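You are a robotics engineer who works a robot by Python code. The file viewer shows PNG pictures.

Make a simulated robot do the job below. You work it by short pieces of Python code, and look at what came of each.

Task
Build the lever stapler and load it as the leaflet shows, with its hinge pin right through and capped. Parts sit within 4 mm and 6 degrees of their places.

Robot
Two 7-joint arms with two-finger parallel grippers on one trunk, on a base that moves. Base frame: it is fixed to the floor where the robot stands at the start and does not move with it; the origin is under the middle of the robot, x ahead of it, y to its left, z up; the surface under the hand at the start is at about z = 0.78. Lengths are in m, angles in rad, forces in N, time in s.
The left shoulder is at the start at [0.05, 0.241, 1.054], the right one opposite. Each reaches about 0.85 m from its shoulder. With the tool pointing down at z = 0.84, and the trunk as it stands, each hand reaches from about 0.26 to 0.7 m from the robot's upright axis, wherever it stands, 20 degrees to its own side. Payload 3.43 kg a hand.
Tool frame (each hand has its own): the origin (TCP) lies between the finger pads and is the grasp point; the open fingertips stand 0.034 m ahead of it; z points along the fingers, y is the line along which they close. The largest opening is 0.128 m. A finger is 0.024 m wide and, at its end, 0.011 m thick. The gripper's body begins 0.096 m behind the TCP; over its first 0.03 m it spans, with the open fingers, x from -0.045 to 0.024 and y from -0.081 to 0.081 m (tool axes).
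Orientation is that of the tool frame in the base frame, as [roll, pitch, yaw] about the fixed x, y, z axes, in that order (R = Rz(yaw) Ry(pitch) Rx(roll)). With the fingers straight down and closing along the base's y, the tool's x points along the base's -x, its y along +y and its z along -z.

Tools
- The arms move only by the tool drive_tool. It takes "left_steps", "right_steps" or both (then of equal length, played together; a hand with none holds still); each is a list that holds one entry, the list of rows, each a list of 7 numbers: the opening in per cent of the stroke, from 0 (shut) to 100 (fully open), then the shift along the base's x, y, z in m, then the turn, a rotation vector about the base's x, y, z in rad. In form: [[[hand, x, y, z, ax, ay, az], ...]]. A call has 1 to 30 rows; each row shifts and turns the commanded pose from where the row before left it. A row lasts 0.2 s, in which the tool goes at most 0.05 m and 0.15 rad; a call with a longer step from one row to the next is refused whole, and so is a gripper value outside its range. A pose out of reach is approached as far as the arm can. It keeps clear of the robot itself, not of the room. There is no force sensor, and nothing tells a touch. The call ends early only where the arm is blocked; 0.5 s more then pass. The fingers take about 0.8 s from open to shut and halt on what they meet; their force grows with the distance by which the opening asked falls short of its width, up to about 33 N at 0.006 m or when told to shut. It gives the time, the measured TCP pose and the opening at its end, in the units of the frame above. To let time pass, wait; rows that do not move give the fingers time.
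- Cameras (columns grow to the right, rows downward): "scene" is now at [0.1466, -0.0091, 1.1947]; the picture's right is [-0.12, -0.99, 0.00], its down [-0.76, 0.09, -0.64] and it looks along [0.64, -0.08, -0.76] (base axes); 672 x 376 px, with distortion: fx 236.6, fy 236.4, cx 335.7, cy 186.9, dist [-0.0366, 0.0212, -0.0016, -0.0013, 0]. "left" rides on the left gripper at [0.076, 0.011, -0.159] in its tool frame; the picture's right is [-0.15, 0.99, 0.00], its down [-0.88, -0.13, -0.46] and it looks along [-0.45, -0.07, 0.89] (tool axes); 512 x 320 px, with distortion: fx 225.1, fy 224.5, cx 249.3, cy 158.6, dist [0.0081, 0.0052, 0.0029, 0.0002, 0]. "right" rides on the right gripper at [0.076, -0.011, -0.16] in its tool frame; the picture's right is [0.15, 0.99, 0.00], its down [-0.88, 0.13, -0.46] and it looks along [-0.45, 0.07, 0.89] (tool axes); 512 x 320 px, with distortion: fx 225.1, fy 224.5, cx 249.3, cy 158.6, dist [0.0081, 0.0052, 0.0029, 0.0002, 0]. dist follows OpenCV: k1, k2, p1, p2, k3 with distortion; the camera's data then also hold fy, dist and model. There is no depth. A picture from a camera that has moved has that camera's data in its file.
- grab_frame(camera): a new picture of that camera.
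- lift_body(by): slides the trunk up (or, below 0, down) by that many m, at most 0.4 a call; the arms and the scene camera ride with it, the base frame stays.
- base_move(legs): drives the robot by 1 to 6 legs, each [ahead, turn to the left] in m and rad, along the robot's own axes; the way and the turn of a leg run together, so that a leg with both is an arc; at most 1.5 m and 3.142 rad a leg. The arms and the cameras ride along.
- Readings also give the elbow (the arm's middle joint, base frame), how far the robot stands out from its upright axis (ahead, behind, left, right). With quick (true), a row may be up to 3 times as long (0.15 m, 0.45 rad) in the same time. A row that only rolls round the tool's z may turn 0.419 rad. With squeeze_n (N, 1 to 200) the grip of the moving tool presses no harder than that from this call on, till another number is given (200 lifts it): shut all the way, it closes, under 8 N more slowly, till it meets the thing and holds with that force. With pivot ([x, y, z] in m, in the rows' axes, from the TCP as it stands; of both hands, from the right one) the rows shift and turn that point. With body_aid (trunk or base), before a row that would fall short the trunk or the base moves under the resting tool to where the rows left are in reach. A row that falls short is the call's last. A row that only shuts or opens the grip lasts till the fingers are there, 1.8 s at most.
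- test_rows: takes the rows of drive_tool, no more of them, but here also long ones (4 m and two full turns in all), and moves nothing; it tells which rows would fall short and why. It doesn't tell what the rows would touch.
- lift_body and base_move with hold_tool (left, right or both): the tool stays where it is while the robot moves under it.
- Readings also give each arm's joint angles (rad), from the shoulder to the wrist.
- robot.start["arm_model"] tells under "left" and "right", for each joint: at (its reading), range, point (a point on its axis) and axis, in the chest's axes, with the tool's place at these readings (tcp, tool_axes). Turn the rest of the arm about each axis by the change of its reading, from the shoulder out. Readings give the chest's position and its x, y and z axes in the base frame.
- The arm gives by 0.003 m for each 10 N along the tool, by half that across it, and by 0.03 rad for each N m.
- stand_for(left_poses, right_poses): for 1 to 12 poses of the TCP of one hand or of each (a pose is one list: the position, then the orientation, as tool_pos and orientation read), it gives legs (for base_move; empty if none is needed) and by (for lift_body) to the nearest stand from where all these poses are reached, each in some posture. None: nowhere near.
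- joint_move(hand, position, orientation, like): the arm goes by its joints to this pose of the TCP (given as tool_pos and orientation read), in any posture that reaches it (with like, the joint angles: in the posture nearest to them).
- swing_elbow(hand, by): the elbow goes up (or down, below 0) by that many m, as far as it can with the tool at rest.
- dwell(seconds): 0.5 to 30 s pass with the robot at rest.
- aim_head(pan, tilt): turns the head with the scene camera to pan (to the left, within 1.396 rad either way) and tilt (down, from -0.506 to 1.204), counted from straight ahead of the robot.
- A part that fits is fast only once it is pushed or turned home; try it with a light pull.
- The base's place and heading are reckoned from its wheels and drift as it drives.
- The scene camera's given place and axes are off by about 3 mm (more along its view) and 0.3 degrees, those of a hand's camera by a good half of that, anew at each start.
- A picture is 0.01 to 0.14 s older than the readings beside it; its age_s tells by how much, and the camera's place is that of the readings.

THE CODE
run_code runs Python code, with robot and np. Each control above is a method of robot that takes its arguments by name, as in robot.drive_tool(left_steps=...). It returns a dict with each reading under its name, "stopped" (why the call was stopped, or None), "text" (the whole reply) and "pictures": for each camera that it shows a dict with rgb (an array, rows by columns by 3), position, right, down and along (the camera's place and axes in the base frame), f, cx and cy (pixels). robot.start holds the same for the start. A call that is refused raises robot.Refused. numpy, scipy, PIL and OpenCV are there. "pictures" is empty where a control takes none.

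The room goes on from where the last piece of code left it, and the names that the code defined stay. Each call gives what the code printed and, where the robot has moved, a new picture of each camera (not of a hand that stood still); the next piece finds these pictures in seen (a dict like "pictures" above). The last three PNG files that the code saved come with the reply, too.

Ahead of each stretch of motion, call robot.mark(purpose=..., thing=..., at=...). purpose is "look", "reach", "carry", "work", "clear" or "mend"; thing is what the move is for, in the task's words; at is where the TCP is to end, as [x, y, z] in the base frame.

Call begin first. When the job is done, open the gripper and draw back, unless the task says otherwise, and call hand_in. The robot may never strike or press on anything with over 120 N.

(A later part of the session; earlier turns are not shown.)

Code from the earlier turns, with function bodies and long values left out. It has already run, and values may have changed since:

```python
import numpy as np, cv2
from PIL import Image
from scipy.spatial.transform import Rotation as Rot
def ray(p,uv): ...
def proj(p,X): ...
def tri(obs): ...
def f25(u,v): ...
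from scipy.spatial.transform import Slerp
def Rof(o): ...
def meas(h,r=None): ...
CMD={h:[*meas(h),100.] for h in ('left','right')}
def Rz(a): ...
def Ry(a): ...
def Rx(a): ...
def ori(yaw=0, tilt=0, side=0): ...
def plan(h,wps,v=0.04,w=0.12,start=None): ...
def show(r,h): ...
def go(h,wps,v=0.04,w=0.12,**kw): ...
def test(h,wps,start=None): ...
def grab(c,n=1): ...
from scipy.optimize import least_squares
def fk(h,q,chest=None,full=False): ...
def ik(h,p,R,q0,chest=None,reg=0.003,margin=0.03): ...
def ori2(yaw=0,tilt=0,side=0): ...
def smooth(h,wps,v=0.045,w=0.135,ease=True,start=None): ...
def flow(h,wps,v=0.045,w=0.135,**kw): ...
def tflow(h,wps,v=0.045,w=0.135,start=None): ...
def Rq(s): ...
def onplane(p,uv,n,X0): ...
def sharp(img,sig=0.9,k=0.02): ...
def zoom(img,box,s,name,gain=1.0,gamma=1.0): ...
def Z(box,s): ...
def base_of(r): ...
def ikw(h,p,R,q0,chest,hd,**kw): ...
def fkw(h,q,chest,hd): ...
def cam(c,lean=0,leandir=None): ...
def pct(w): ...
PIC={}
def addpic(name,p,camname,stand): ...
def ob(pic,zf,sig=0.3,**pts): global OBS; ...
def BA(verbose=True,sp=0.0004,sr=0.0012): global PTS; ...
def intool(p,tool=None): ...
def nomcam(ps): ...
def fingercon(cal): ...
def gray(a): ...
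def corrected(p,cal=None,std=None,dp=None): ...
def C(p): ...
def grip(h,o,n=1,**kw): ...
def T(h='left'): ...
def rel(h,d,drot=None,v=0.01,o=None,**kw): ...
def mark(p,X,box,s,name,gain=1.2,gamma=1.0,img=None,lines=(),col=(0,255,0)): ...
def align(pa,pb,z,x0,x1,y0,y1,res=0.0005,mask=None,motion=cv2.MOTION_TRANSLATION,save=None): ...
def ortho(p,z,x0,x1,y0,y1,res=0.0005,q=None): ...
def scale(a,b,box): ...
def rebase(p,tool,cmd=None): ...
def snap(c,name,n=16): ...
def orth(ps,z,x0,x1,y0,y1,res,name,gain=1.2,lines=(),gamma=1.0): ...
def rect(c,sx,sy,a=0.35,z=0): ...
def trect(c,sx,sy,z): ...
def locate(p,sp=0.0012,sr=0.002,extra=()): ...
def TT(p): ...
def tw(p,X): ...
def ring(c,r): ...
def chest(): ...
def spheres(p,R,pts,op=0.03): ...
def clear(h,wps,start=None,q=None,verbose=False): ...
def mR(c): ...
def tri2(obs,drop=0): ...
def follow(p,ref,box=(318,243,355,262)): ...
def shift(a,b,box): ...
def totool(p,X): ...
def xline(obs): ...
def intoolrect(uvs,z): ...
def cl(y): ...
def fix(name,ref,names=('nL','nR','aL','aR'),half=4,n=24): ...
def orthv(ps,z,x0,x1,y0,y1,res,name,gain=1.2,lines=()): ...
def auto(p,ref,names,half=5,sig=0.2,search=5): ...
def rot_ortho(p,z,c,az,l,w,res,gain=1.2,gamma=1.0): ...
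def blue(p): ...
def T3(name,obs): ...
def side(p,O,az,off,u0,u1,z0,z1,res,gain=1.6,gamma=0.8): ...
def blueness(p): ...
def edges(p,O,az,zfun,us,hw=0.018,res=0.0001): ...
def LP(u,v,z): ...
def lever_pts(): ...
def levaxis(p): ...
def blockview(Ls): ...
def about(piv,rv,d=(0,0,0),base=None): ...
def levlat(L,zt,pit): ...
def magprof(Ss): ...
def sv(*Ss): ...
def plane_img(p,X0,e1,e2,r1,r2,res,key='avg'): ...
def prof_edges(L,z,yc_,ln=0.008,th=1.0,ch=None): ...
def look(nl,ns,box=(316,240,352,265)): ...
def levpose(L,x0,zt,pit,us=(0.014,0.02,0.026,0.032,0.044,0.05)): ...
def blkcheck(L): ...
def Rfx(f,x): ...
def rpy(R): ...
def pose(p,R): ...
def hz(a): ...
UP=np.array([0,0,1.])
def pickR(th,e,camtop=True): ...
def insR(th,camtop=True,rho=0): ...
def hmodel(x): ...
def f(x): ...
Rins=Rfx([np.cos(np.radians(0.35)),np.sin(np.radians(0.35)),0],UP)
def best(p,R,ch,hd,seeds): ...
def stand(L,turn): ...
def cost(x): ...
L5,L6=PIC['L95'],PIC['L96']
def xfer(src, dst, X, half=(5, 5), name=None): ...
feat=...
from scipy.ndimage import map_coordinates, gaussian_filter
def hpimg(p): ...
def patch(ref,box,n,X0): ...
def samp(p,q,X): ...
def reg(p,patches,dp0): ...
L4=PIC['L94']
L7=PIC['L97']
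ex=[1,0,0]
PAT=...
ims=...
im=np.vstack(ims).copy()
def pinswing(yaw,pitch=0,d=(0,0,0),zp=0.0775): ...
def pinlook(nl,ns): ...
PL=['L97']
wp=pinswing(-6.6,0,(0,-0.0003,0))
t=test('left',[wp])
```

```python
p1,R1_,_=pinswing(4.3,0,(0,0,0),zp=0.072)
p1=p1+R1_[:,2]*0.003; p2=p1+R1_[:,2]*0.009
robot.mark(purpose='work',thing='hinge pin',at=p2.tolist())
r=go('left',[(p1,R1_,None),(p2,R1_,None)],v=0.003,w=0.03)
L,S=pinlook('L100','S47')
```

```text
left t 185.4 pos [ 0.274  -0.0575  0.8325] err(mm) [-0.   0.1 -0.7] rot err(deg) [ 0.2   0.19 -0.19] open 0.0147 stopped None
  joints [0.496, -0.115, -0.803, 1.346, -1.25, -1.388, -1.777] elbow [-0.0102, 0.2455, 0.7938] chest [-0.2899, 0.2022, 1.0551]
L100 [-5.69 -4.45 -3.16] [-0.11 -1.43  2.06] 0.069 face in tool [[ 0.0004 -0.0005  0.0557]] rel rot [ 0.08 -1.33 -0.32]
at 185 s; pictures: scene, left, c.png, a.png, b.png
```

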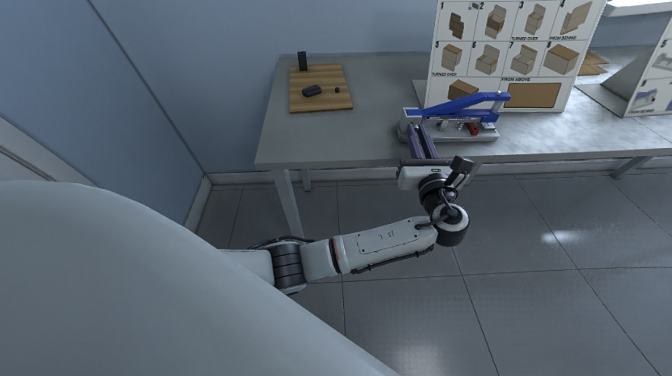

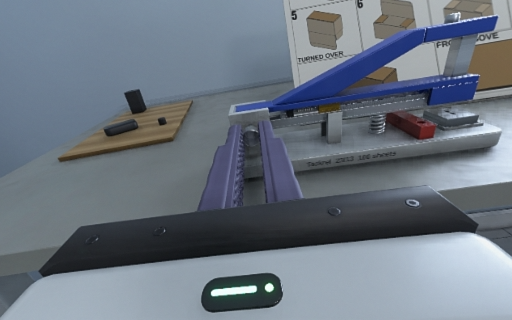

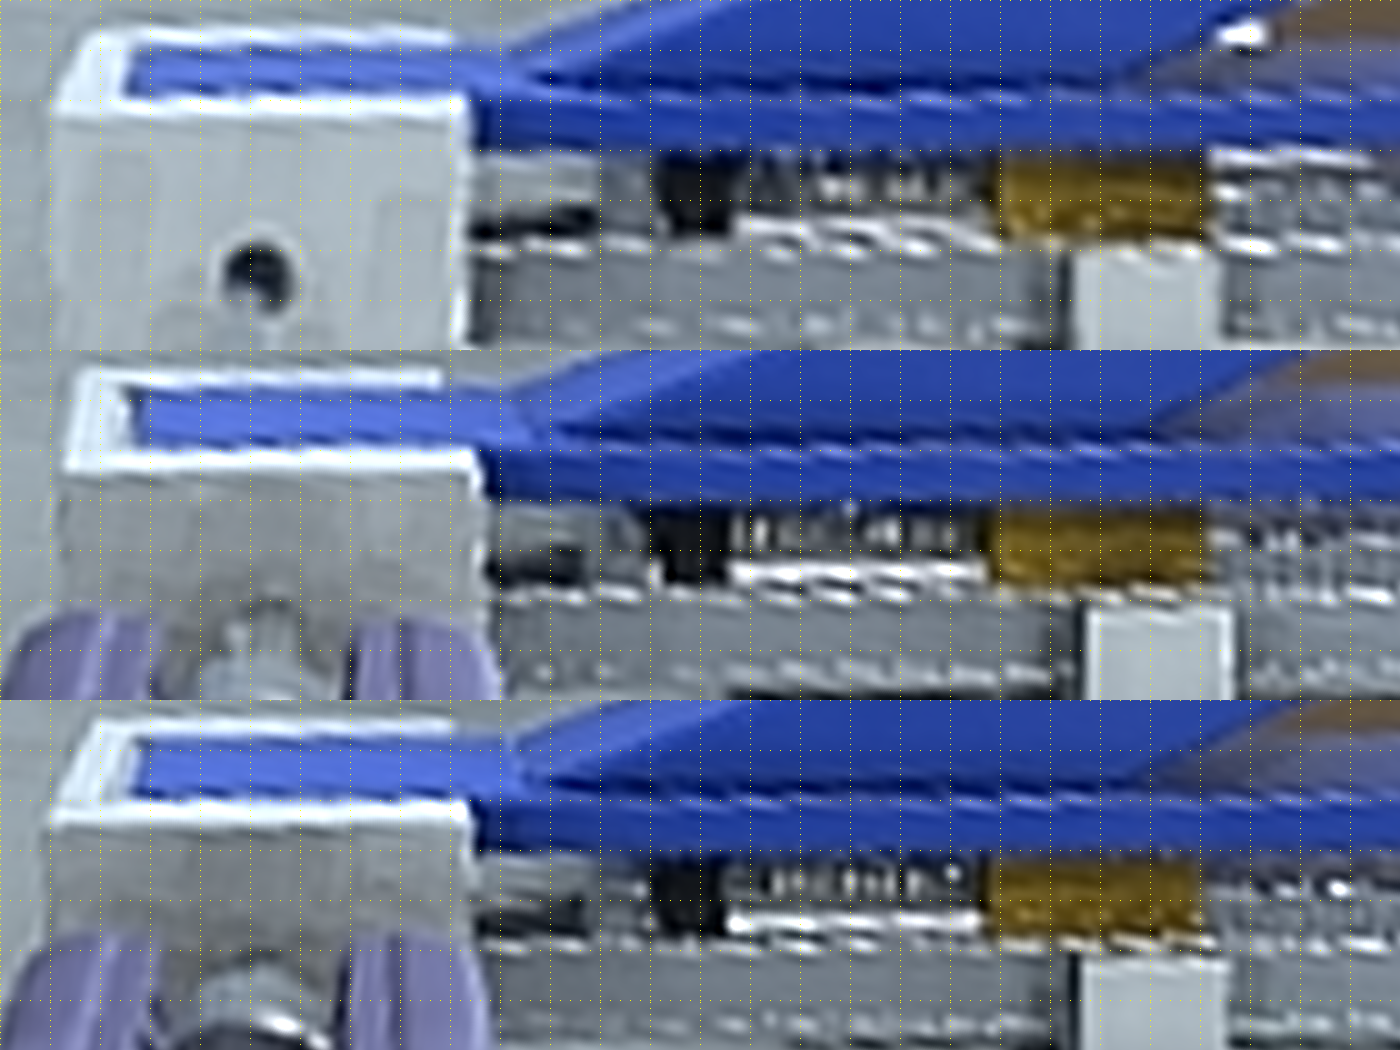

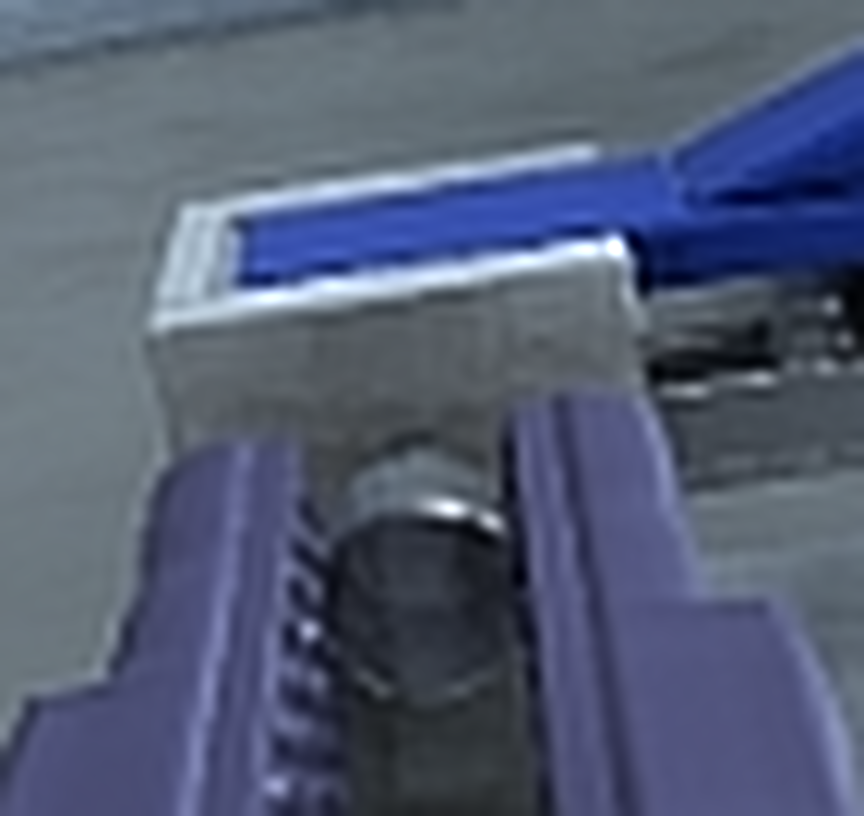

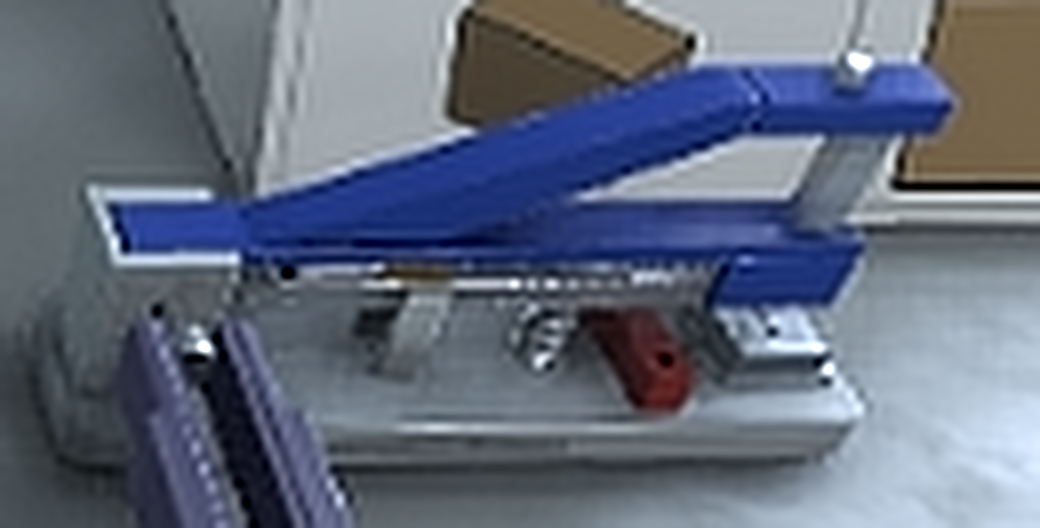

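```python
f=CMD['left'][1][:,2]
robot.mark(purpose='work',thing='hinge pin',at=(CMD['left'][0]+0.019*f).tolist())
r=rel('left',0.008*f+np.array([0,0.0002,0.0002]),v=0.003)
L,S=pinlook('L101','S48')
```

```text
left t 186.2 pos [ 0.2833 -0.0565  0.8317] err(mm) [ 1.3  1.2 -1.7] rot err(deg) [0.17 0.13 0.04] open 0.0147 stopped None
  joints [0.508, -0.11, -0.792, 1.328, -1.241, -1.374, -1.77] elbow [-0.0089, 0.2453, 0.7956] chest [-0.2898, 0.2022, 1.0551]
L101 [-6.04 -4.87 -3.2 ] [-0.12 -1.78  1.97] 0.077 face in tool [[ 0.0006 -0.0004  0.0475]] rel rot [ 0.09 -1.7  -0.31]
at 186 s; pictures: scene, left, c.png, a.png, b.png
```

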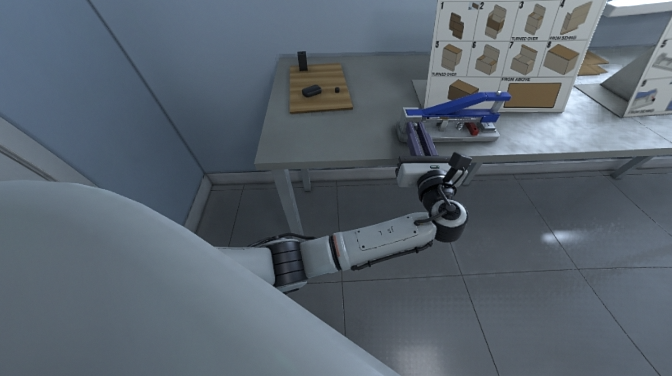

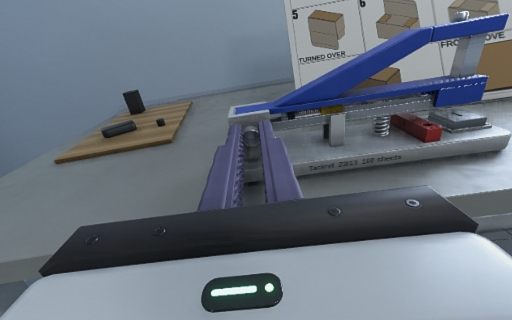

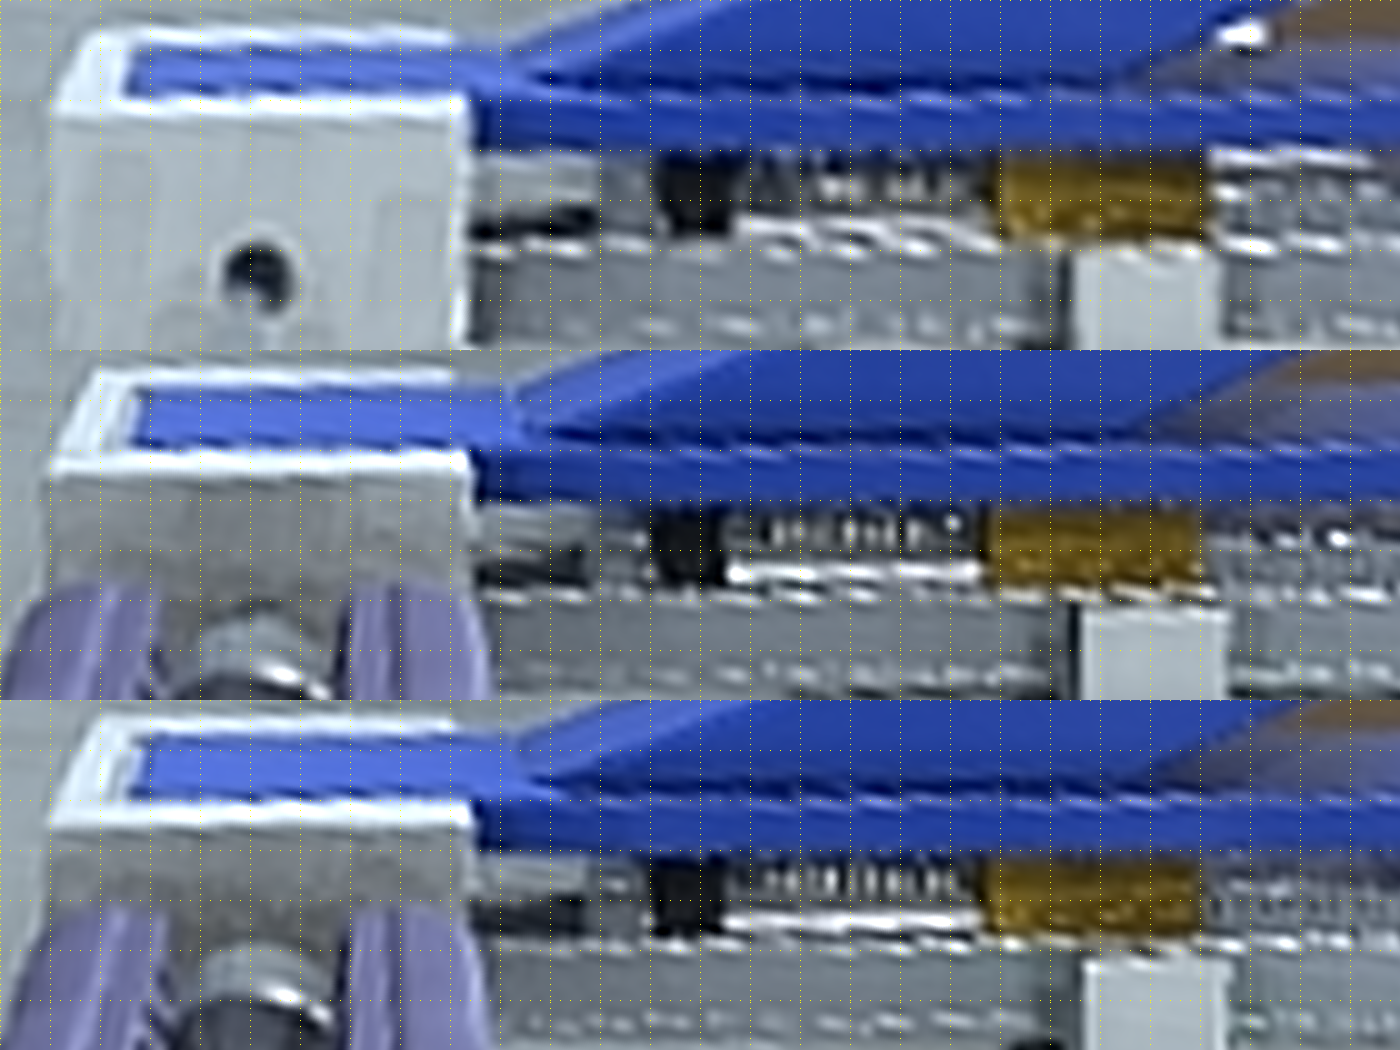

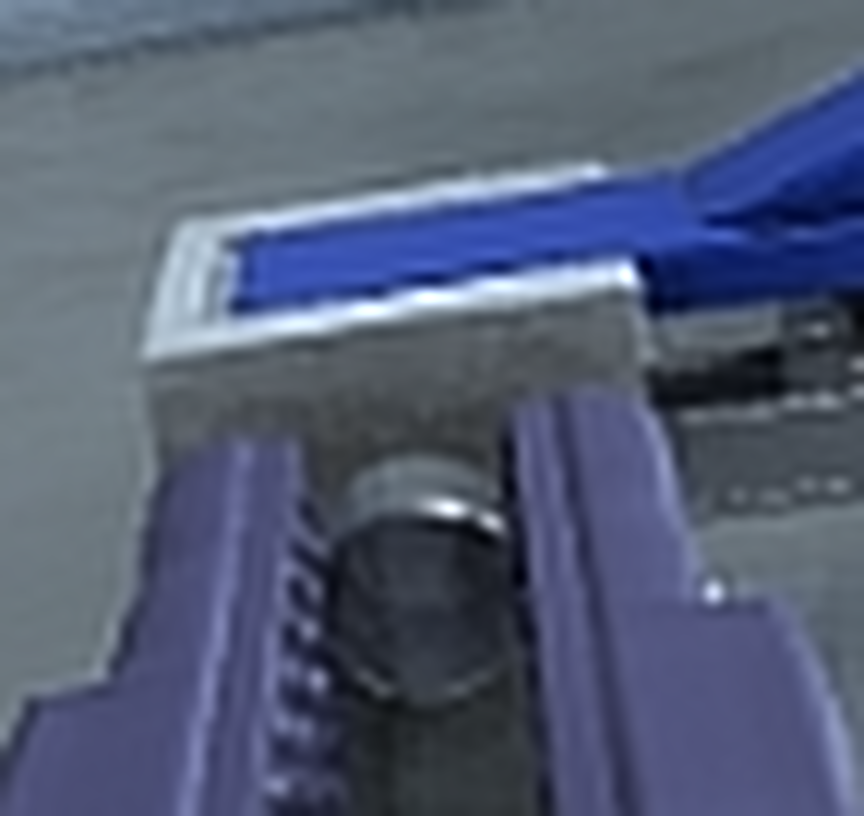

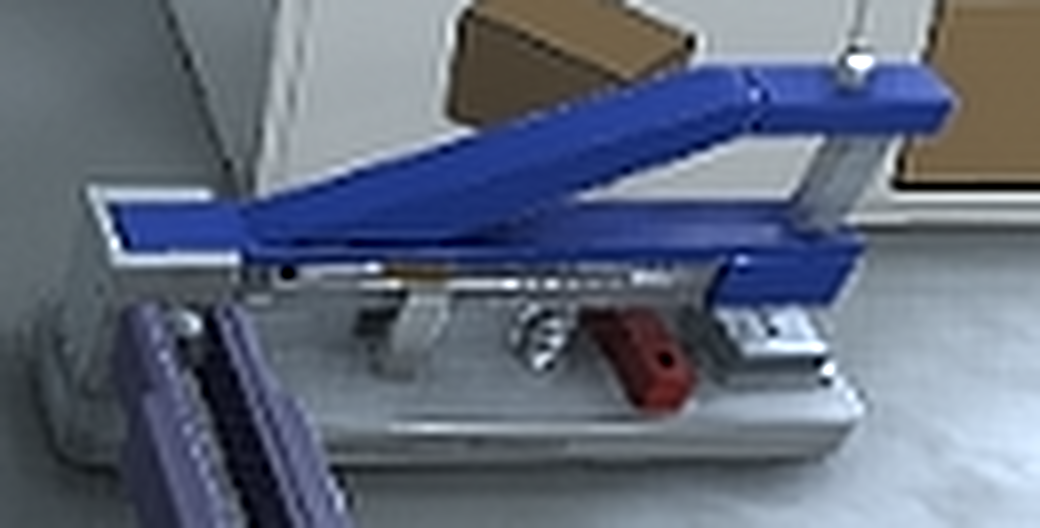

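```python
r=rel('left',0.0125*f,v=0.0035)
L,S=pinlook('L102','S49')
```

```text
left t 187.5 pos [ 0.2947 -0.0583  0.832 ] err(mm) [ 0.2 -0.2 -1.4] rot err(deg) [0.2  0.18 0.04] open 0.0147 stopped None
  joints [0.527, -0.103, -0.778, 1.306, -1.227, -1.353, -1.763] elbow [-0.0025, 0.2405, 0.7987] chest [-0.2899, 0.2021, 1.055]
L102 [-6.04 -3.6  -3.26] [-0.15 -1.79  1.89] 0.093 face in tool [[ 0.0009 -0.0003  0.0355]] rel rot [ 0.08 -1.68 -0.41]
at 187 s; pictures: scene, left, c.png, a.png, b.png
```

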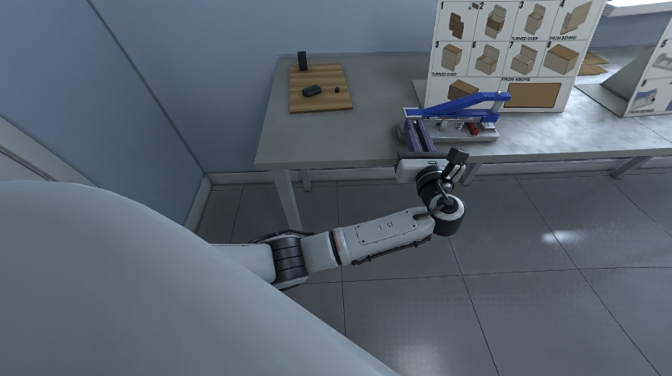

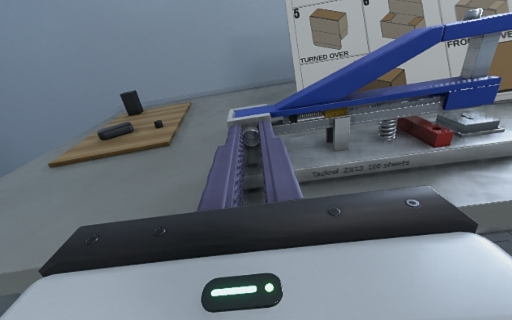

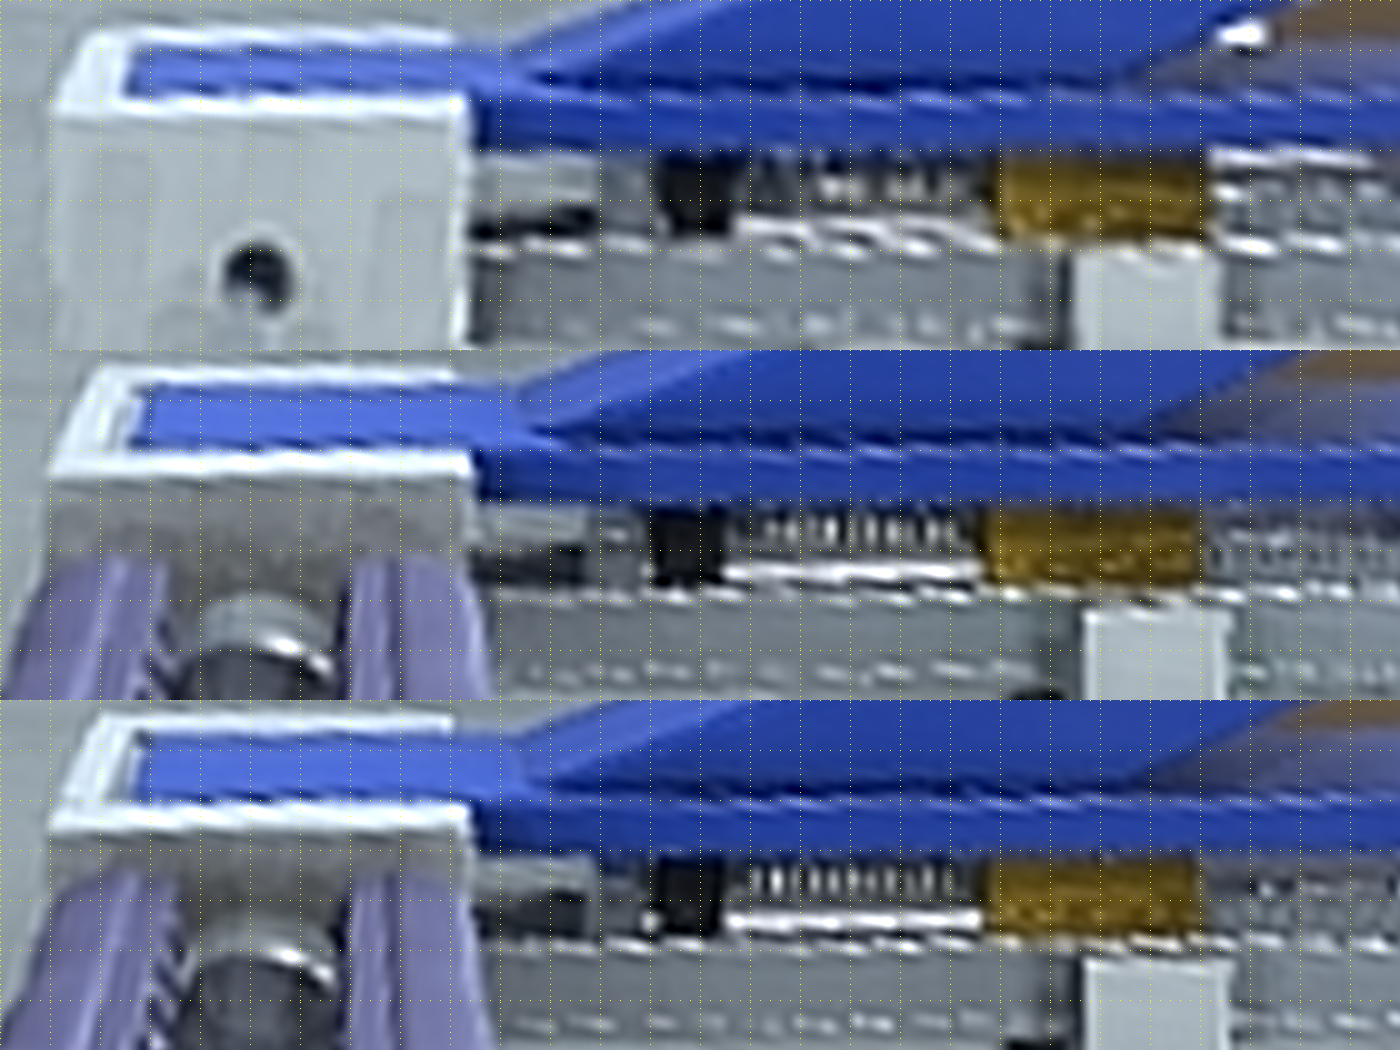

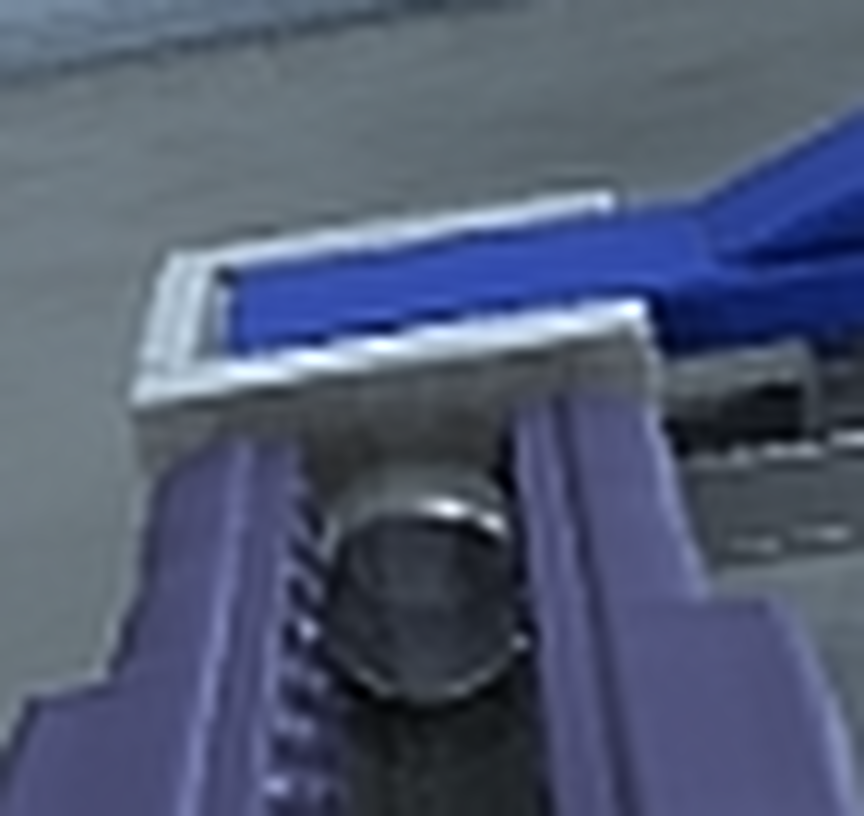

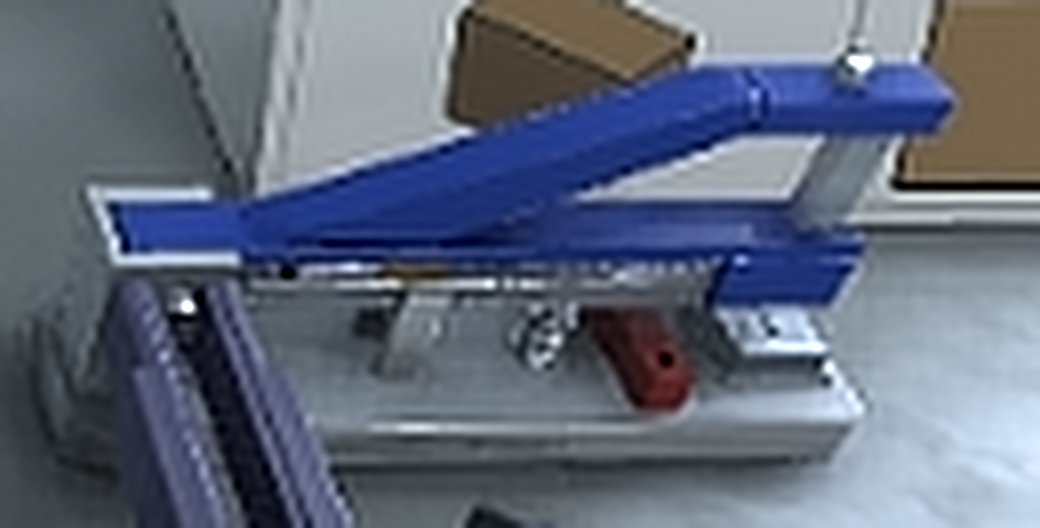

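```python
r=rel('left',0.002*f,v=0.002)
L,S=pinlook('L103','S50')
print(shift(PIC['S49']['avg'],S['avg'],(398,102,436,116)),shift(PIC['S49']['avg'],S['avg'],(440,10,580,70)))
```

```text
left t 188.0 pos [ 0.2956 -0.0571  0.8317] err(mm) [-0.9  1.1 -1.7] rot err(deg) [ 0.16  0.15 -0.02] open 0.0147 stopped None
  joints [0.529, -0.103, -0.777, 1.3, -1.229, -1.351, -1.758] elbow [-0.0016, 0.2448, 0.7981] chest [-0.2902, 0.2023, 1.0551]
L103 [-7.41 -4.54 -3.04] [-0.16 -1.62  2.28] 0.093 face in tool [[ 0.0009 -0.0005  0.0354]] rel rot [ 0.01 -1.54 -0.07]
[-0.0515 -0.1209] [-0.0752  0.1571]
at 188 s; pictures: scene, c.png, a.png, b.png
```

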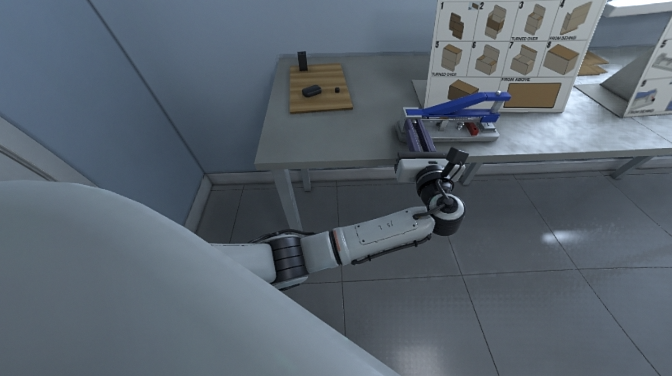

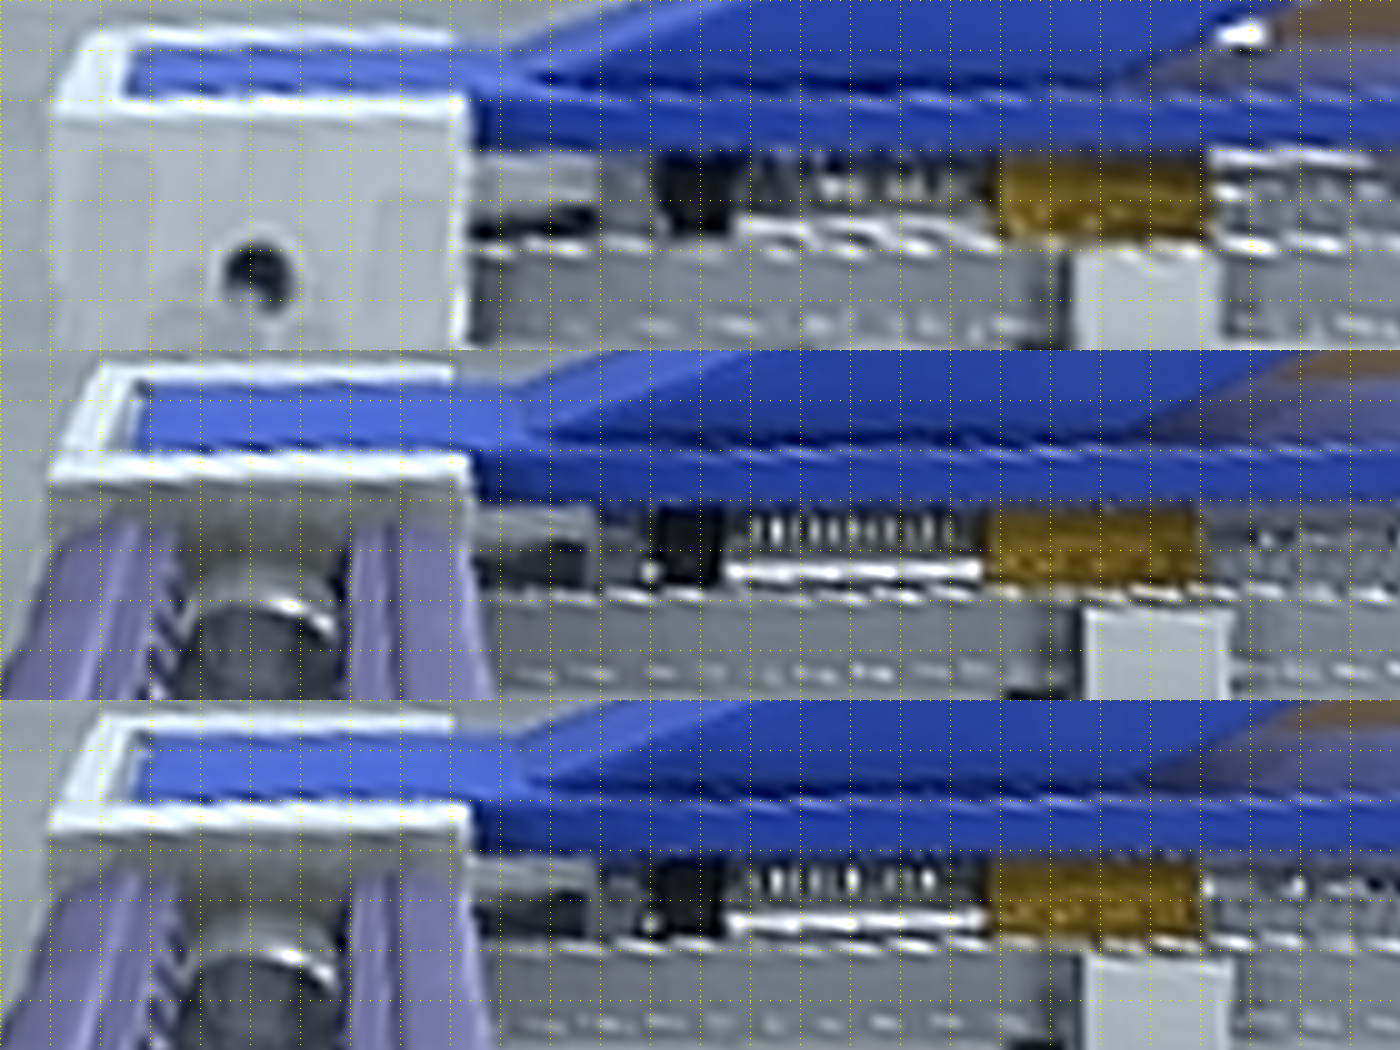

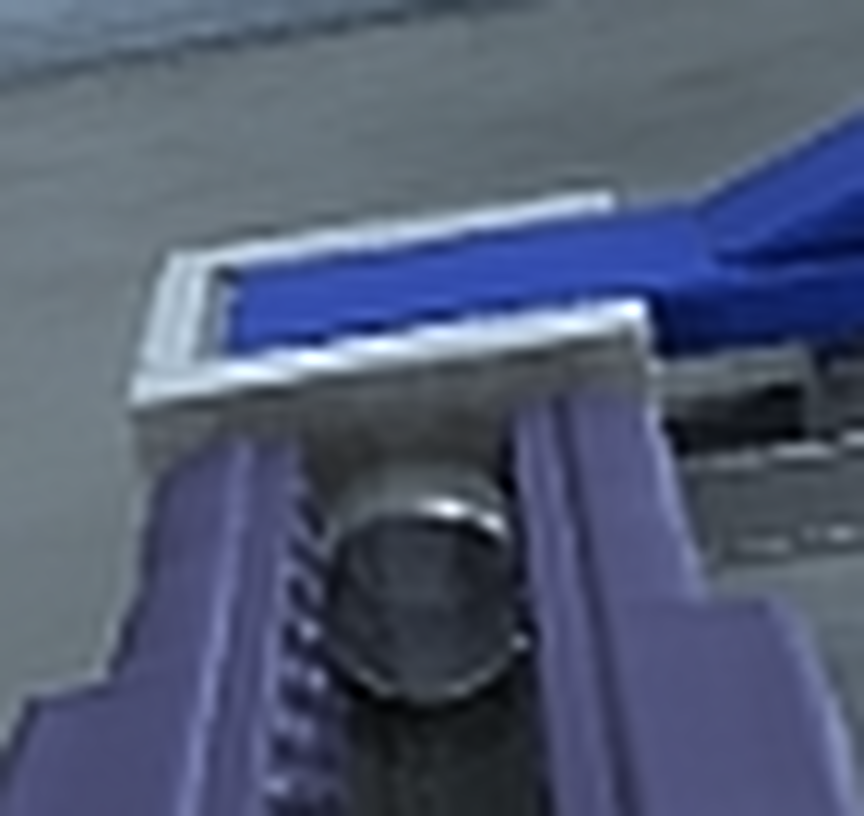

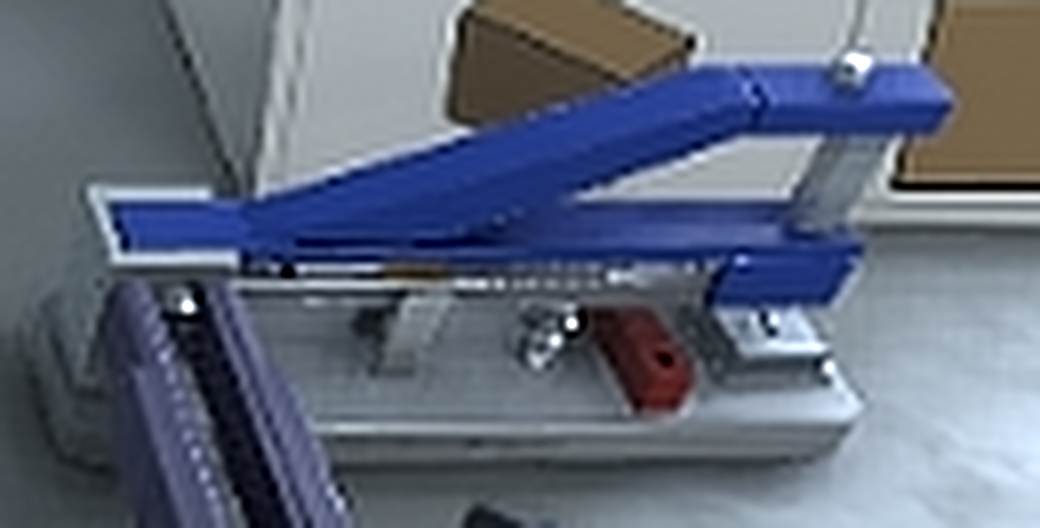

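```python
ch0,hd0=chest()
az=-1.85; ax=hz(az)
holeN2=np.array([0.3242+0.0075-0.002,-0.0615+0.003,0.831]); holeF2=holeN2+0.043*ax
capP=np.array([0.5633-0.002,0.1175+0.002,0.7855])
def cappick(th,e,hc=0.0015,d=0.002,w=0.012,tip=0.0355):
    R=pickR(th,e); corner=capP+hz(e)*d+UP*hc; return corner+R[:,0]*w-R[:,2]*tip,R
def capplace(th,rho,gap=0.0):
    p,R=cappick(th,0); loc=R.T@(capP-p)   # opening centre in tool
    Rp=Rz(az)@Rx(-rho)@Ry(90)@R; return holeF2+ax*gap-Rp@loc,Rp
print(capplace(60,15)[1].round(2),capplace(60,15)[0])
seeds=[np.array([1.5,1.0,-1.6,1.3,-1.5,1.6,-1.5]),np.array([1.0,0.8,-1.2,1.8,-1.0,0.5,-1.5]),np.array([1.2,0.5,-1.5,1.2,-1.6,1.7,0.0]),np.array([0.6,0.6,-0.8,1.8,-0.8,-0.6,-1.5])]
for L_ in (0.22,0.27,0.32):
  for tn in (-15,0,12):
    ch,hd=stand(-L_,tn); o=[]
    P=[cappick(60,-25),cappick(60,0),cappick(50,-10),capplace(60,0,0.02),capplace(60,20,0.02),(np.array([0.352,-0.059,0.858]),cam(-92)),(np.array([0.558,0.201,0.823]),cam(-60)),(np.array([0.348,-0.25,0.95]),cam(-92))]
    print(L_,tn,np.round(ch[:2],2),[round(float(best(p,R,ch,hd,seeds)[0]),2) for p,R in P])
```

```text
[[ 0.86 -0.03 -0.51]
 [-0.16 -0.97 -0.21]
 [-0.48  0.26 -0.84]] [ 0.4025 -0.055   0.853 ]
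0.22 -15 [-0.13  0.06] [0.25, 0.19, 0.23, 0.28, 0.46, 0.43, 0.64, 0.4]
0.22 0 [-0.11  0.08] [0.32, 0.34, 0.36, 0.26, 0.48, 0.54, 0.45, 0.28]
0.22 12 [-0.1  0.1] [0.46, 0.47, 0.53, -1.0, 0.39, 0.56, 0.5, -1.0]
0.27 -15 [-0.09  0.02] [0.15, 0.06, 0.1, 0.31, 0.49, 0.29, 0.58, 0.43]
0.27 0 [-0.07  0.05] [0.17, 0.18, 0.19, 0.35, 0.54, 0.55, 0.42, 0.41]
0.27 12 [-0.05  0.08] [0.28, 0.35, 0.34, 0.27, 0.52, 0.59, 0.49, -1.0]
0.32 -15 [-0.05 -0.01] [0.08, -1.0, -1.0, 0.32, 0.57, 0.11, 0.49, 0.44]
0.32 0 [-0.03  0.02] [0.04, 0.02, 0.03, 0.41, 0.58, 0.37, 0.41, 0.47]
0.32 12 [-0.01  0.05] [0.12, 0.18, 0.16, 0.4, 0.6, 0.62, 0.48, 0.09]
at 188 s; pictures: none, as the robot has not moved
```

```python
ch2,hd2=stand(-0.22,0); dB=ch2-ch0; print(dB)
pg,Rg=cappick(60,-10); pre=pg-0.055*Rg[:,2]+UP*0.015; print(pg,pre)
p0,R0_,_=CMD['left']; f=R0_[:,2]
o=pct(0.034)
Rm_=Slerp([0,1],Rot.from_matrix([R0_,Rg]))(0.4).as_matrix()
wps=[(p0-0.03*f,R0_,o),(p0-0.05*f+np.array([0,0.035,0.012]),Slerp([0,1],Rot.from_matrix([R0_,Rg]))(0.08).as_matrix(),o),(np.array([0.265,0.11,0.865]),Rm_,o),(pre-dB,Rg,o)]
t=tflow('left',wps); qq=clear('left',wps,verbose=True)
```

```text
[ 0.1823 -0.1231  0.    ]
[0.5389 0.1234 0.8151] [0.492  0.1317 0.8576]
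9 rows
every row is in reach
0 [ 0.2698 -0.0574  0.8334] [ 0.49 -0.12 -0.81  1.35 -1.26 -1.4  -1.78] 0.0 0.156 finger
1 [ 0.2468 -0.0247  0.8446] [ 0.39 -0.06 -0.81  1.59 -1.23 -1.44 -1.91] 0.0 0.191 finger
2 [0.2493 0.0188 0.8541] [ 0.32  0.03 -0.77  1.82 -1.14 -1.45 -2.04] 0.0 0.213 finger
3 [0.2559 0.0623 0.8615] [ 0.26  0.13 -0.71  2.01 -1.03 -1.46 -2.14] 0.0 0.237 finger
4 [0.2642 0.106  0.865 ] [ 0.2   0.22 -0.62  2.16 -0.89 -1.47 -2.22] 0.0 0.264 finger
5 [0.274  0.1495 0.8649] [ 0.14  0.32 -0.49  2.3  -0.68 -1.5  -2.31] 0.0 0.293 finger
6 [0.2867 0.1923 0.8637] [ 0.09  0.42 -0.31  2.39 -0.43 -1.52 -2.37] 0.0 0.324 finger
7 [0.3016 0.2342 0.8604] [ 0.03  0.51 -0.09  2.43 -0.16 -1.52 -2.44] 0.0 0.355 finger
8 [0.3097 0.2549 0.8576] [-0.    0.55  0.02  2.43 -0.02 -1.51 -2.47] 0.0 0.371 finger
leaflet clearance (0.15605587828880846, 'finger', 0) lowest (np.float64(0.704471324710699), 'forearm', 4) q end [-0.    0.55  0.02  2.43 -0.02 -1.51 -2.47] elbow [-0.006   0.4987  0.7917]
at 188 s; pictures: scene
```

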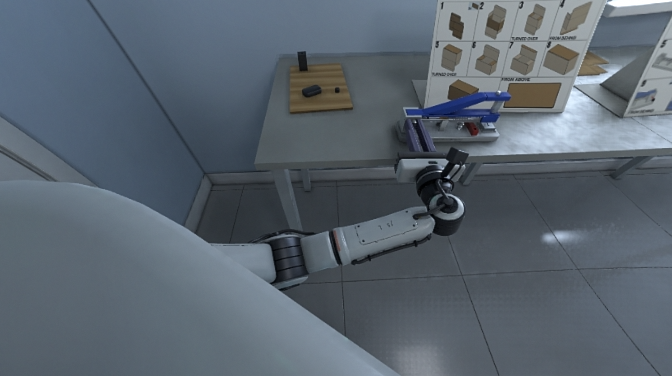

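```python
def SL(A,B,s): return Slerp([0,1],Rot.from_matrix([A,B]))(s).as_matrix()
ch2,hd2=stand(-0.27,0); dB=ch2-ch0
for e in (-30,-10,10):
    pg,Rg=cappick(60,e); pre=pg-0.045*Rg[:,2]+UP*0.012
    wps=[(p0-0.03*f,R0_,o),(p0-0.04*f+np.array([0,0.035,0.025]),SL(R0_,Rg,0.1),o),(np.array([0.34,0.09,0.885]),SL(R0_,Rg,0.6),o),(pre,Rg,o),(pg,Rg,o)]
    print('e',e); q=clear('left',wps,verbose=(e==-30))
    ph,Rh=capplace(60,15,0.03); ph=ph+UP*0.06-dB
    w2=[(pg+np.array([-0.01,0,0.04]),Rg,o),(np.array([0.38,0.14,0.92]),SL(Rg,Rh,0.45),o),(ph,Rh,o)]
    q2=clear('left',w2,start=[pg,Rg,o],q=q,verbose=(e==-30))
    t=test('left',wps+w2)
    print([np.round(best(pg,Rg,ch0,hd0,[s_])[1],2).tolist() for s_ in seeds])
```

```text
e -30
0 [ 0.2717 -0.0576  0.8334] [ 0.49 -0.12 -0.81  1.35 -1.26 -1.4  -1.78] 0.0 0.154 finger
1 [ 0.2571 -0.0302  0.8538] [ 0.42 -0.05 -0.8   1.6  -1.19 -1.41 -1.94] 0.0 0.184 finger
2 [0.2643 0.0072 0.8684] [ 0.36  0.06 -0.74  1.85 -1.02 -1.4  -2.12] 0.0 0.2 finger
3 [0.2865 0.0408 0.8774] [ 0.35  0.18 -0.64  2.01 -0.8  -1.38 -2.25] 0.0 0.208 finger
4 [0.315  0.0703 0.8832] [ 0.35  0.29 -0.52  2.09 -0.55 -1.36 -2.35] 0.0 0.214 finger
5 [0.348  0.0951 0.8848] [ 0.37  0.41 -0.39  2.1  -0.27 -1.32 -2.44] 0.0 0.217 finger
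6 [0.3845 0.1146 0.8815] [ 0.39  0.5  -0.3   2.03 -0.07 -1.24 -2.5 ] 0.0 0.22 finger
7 [0.4222 0.1305 0.8752] [ 0.43  0.58 -0.25  1.92  0.11 -1.15 -2.58] 0.0 0.224 finger
8 [0.4606 0.1429 0.866 ] [ 0.49  0.63 -0.23  1.77  0.28 -1.06 -2.68] 0.0 0.231 finger
9 [0.4994 0.15   0.8533] [ 0.58  0.65 -0.24  1.57  0.45 -0.98 -2.82] 0.0 0.238 finger
10 [0.5304 0.1406 0.8296] [ 0.66  0.61 -0.28  1.37  0.48 -0.88 -2.91] 0.0 0.235 finger
11 [0.5416 0.1309 0.8151] [ 0.69  0.57 -0.3   1.28  0.47 -0.82 -2.94] 0.0 0.23 finger
leaflet clearance (0.1542829123407416, 'finger', 0) lowest (np.float64(0.7152437442064763), 'forearm', 2) q end [ 0.69  0.57 -0.3   1.28  0.47 -0.82 -2.94] elbow [0.1291 0.4067 0.8643]
0 [0.5367 0.1309 0.8407] [ 0.71  0.59 -0.29  1.34  0.48 -0.89 -2.92] 0.0 0.225 finger
1 [0.5205 0.1312 0.8685] [ 0.77  0.6  -0.29  1.4   0.52 -1.08 -2.89] 0.0 0.221 finger
2 [0.4966 0.1329 0.8865] [ 0.83  0.61 -0.29  1.45  0.57 -1.3  -2.84] 0.0 0.221 finger
3 [0.4672 0.1352 0.9011] [ 0.89  0.61 -0.29  1.49  0.63 -1.5  -2.78] 0.0 0.226 finger
4 [0.4351 0.1376 0.9119] [ 0.94  0.6  -0.28  1.52  0.68 -1.68 -2.71] 0.0 0.235 finger
5 [0.4035 0.1395 0.9183] [ 0.98  0.58 -0.27  1.54  0.74 -1.84 -2.64] 0.0 0.248 finger
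6 [0.3751 0.14   0.92  ] [ 1.01  0.55 -0.26  1.53  0.8  -1.98 -2.56] 0.0 0.26 finger
7 [0.3486 0.1382 0.92  ] [ 1.08  0.63 -0.41  1.51  1.02 -1.99 -2.4 ] 0.0 0.271 finger
8 [0.3225 0.1342 0.9198] [ 1.15  0.68 -0.55  1.48  1.21 -1.99 -2.27] 0.0 0.281 finger
9 [0.2966 0.1282 0.9192] [ 1.21  0.7  -0.65  1.45  1.38 -1.99 -2.17] 0.0 0.292 finger
10 [0.2711 0.1204 0.9183] [ 1.25  0.7  -0.73  1.42  1.52 -1.99 -2.07] 0.0 0.303 finger
11 [0.2459 0.1111 0.9167] [ 1.26  0.69 -0.79  1.39  1.65 -1.99 -1.99] 0.0 0.295 cam
12 [0.221  0.1007 0.9144] [ 1.26  0.66 -0.82  1.36  1.75 -1.99 -1.9 ] 0.0 0.286 cam
13 [0.2087 0.0952 0.913 ] [ 1.25  0.64 -0.82  1.35  1.8  -1.99 -1.86] 0.0 0.281 cam
leaflet clearance (0.22096107922731406, 'finger', 2) lowest (np.float64(0.814861615125674), 'forearm', 0) q end [ 1.25  0.64 -0.82  1.35  1.8  -1.99 -1.86] elbow [0.1891 0.3799 0.9863]
every row is in reach
[[1.07, 0.89, -1.15, 1.28, -2.52, 0.59, 0.78], [1.07, 0.89, -1.15, 1.28, -2.52, 0.59, 0.78], [1.07, 0.89, -1.15, 1.28, -2.52, 0.59, 0.78], [1.33, 0.93, -1.59, 1.28, 0.6, -0.49, -2.08]]
e -10
leaflet clearance (0.15580518251001058, 'finger', 0) lowest (np.float64(0.7165031793170077), 'forearm', 3) q end [ 0.71  0.33 -0.21  1.27 -0.12 -1.01 -2.56] elbow [0.112  0.337  0.8451]
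leaflet clearance (0.20041483658004317, 'body', 0) lowest (np.float64(0.7946801407624803), 'forearm', 0) q end [ 1.25  0.64 -0.82  1.35  1.8  -1.99 -1.86] elbow [0.1891 0.3799 0.9863]
every row is in reach
[[1.45, 0.76, -1.78, 1.27, -2.7, 0.88, 1.54], [1.2, 0.76, -1.35, 1.27, 0.32, -0.95, -1.82], [1.45, 0.76, -1.78, 1.27, -2.7, 0.88, 1.54], [1.2, 0.76, -1.35, 1.27, 0.32, -0.95, -1.82]]
e 10
leaflet clearance (0.14627948654436987, 'body', 10) lowest (np.float64(0.7192976364133042), 'forearm', 3) q end [ 0.86  0.12 -0.2   1.02 -0.57 -1.16 -2.21] elbow [0.1096 0.265  0.8689]
6 [0.3748 0.14   0.92  ] [ 1.1  -0.25  0.44  1.45 -0.71 -1.99 -2.98] 0.0148 0.259 finger
7 [0.3486 0.1385 0.92  ] [ 1.22 -0.36  0.64  1.36 -0.91 -1.99 -2.98] 0.028 0.269 finger
8 [0.3226 0.1349 0.9198] [ 1.48 -0.38  1.01  1.1  -1.19 -1.99 -2.98] 0.0399 0.279 finger
9 [0.2969 0.1293 0.9192] [ 1.67 -0.38  1.4   0.98 -1.48 -1.99 -2.98] 0.0395 0.29 finger
10 [0.2713 0.1219 0.9183] [ 2.26 -0.26  2.55  1.25 -2.37 -1.47 -2.98] 0.0143 0.301 finger
11 [0.2461 0.1125 0.9167] [ 2.22 -0.26  2.55  1.21 -2.33 -1.59 -2.98] 0.0165 0.299 cam
12 [0.2211 0.1014 0.9144] [ 2.17 -0.25  2.55  1.17 -2.27 -1.71 -2.98] 0.0185 0.287 cam
13 [0.2087 0.0952 0.913 ] [ 2.14 -0.25  2.55  1.15 -2.24 -1.76 -2.98] 0.0195 0.281 cam
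leaflet clearance (0.15210153086599013, 'body', 0) lowest (np.float64(0.8167788562226577), 'forearm', 0) q end [ 2.14 -0.25  2.55  1.15 -2.24 -1.76 -2.98] elbow [0.0671 0.1708 1.2049]
every row is in reach
[[1.54, 0.48, -1.98, 1.02, -2.51, 1.14, 1.77], [1.22, 0.5, -1.3, 1.02, 0.21, -1.26, -1.66], [1.54, 0.48, -1.98, 1.02, -2.51, 1.14, 1.77], [1.22, 0.5, -1.3, 1.02, 0.21, -1.26, -1.66]]
at 188 s; pictures: scene
```

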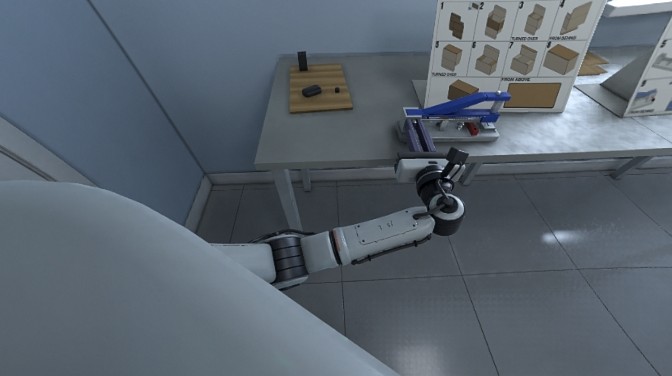

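```python
pg,Rg=cappick(60,-15); pre=pg-0.035*Rg[:,2]+UP*0.008
wps=[(p0-0.022*f,R0_,o),(p0-0.035*f+np.array([0,0.03,0.028]),SL(R0_,Rg,0.1),o),(np.array([0.34,0.085,0.89]),SL(R0_,Rg,0.6),o),(pre,Rg,o)]
t=tflow('left',wps+[(pg,Rg,o)])
for w in smooth('left',wps,0.04): print(np.round(w[0]+0.036*w[1][:,2],3))
if 'every row' in t['text']:
    robot.mark(purpose='clear',thing='hinge pin',at=(p0-0.022*f).tolist())
    r=grip('left',o,1)
    r=go('left',[wps[0]],v=0.012)
    L=snap('left','L104',24); S=snap('scene','S51',32); S['sh']=sharp(S['avg'],0.55,0.03)
    zoom(L['sh'],(206,88,298,166),11,'a.png',1.2,1.1)
    robot.mark(purpose='reach',thing='cap',at=pg.tolist())
    r=flow('left',wps[1:],v=0.04)
    L=snap('left','L105',32); S=snap('scene','S52',32); S['sh']=sharp(S['avg'],0.55,0.03)
    zoom(L['sh'],(206,88,298,166),11,'b.png',1.6,0.9); zoom(S['sh'],(392,84,522,150),9,'c.png',1.2)
```

```text
11 rows
every row is in reach
[ 0.309 -0.058  0.834]
[ 0.298 -0.032  0.858]
[0.306 0.002 0.869]
[0.326 0.034 0.876]
[0.351 0.062 0.879]
[0.382 0.084 0.878]
[0.416 0.1   0.872]
[0.452 0.113 0.861]
[0.487 0.121 0.848]
[0.523 0.125 0.831]
[0.54  0.125 0.823]
left t 188.7 pos [ 0.2957 -0.0578  0.8319] err(mm) [-0.8  0.4 -1.5] rot err(deg) [ 0.05  0.   -0.08] open 0.0343 stopped None
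  joints [0.532, -0.105, -0.777, 1.297, -1.229, -1.349, -1.756] elbow [-0.0001, 0.2446, 0.7961] chest [-0.2901, 0.2021, 1.0551]
left t 190.2 pos [ 0.276  -0.0579  0.8335] err(mm) [ 1.5 -0.5  0.1] rot err(deg) [ 0.14  0.07 -0.02] open 0.0343 stopped None
  joints [0.499, -0.117, -0.799, 1.339, -1.25, -1.384, -1.775] elbow [-0.0116, 0.2451, 0.7934] chest [-0.2899, 0.2022, 1.0551]
left t 192.9 pos [0.5137 0.1327 0.8414] err(mm) [ 3.6 -0.5  0.8] rot err(deg) [0.   0.07 0.07] open 0.0343 stopped None
  joints [0.654, 0.393, -0.192, 1.468, 0.019, -1.107, -2.66] elbow [0.104, 0.3619, 0.8365] chest [-0.2897, 0.2026, 1.0551]
at 193 s; pictures: scene, left, a.png, b.png, c.png
```

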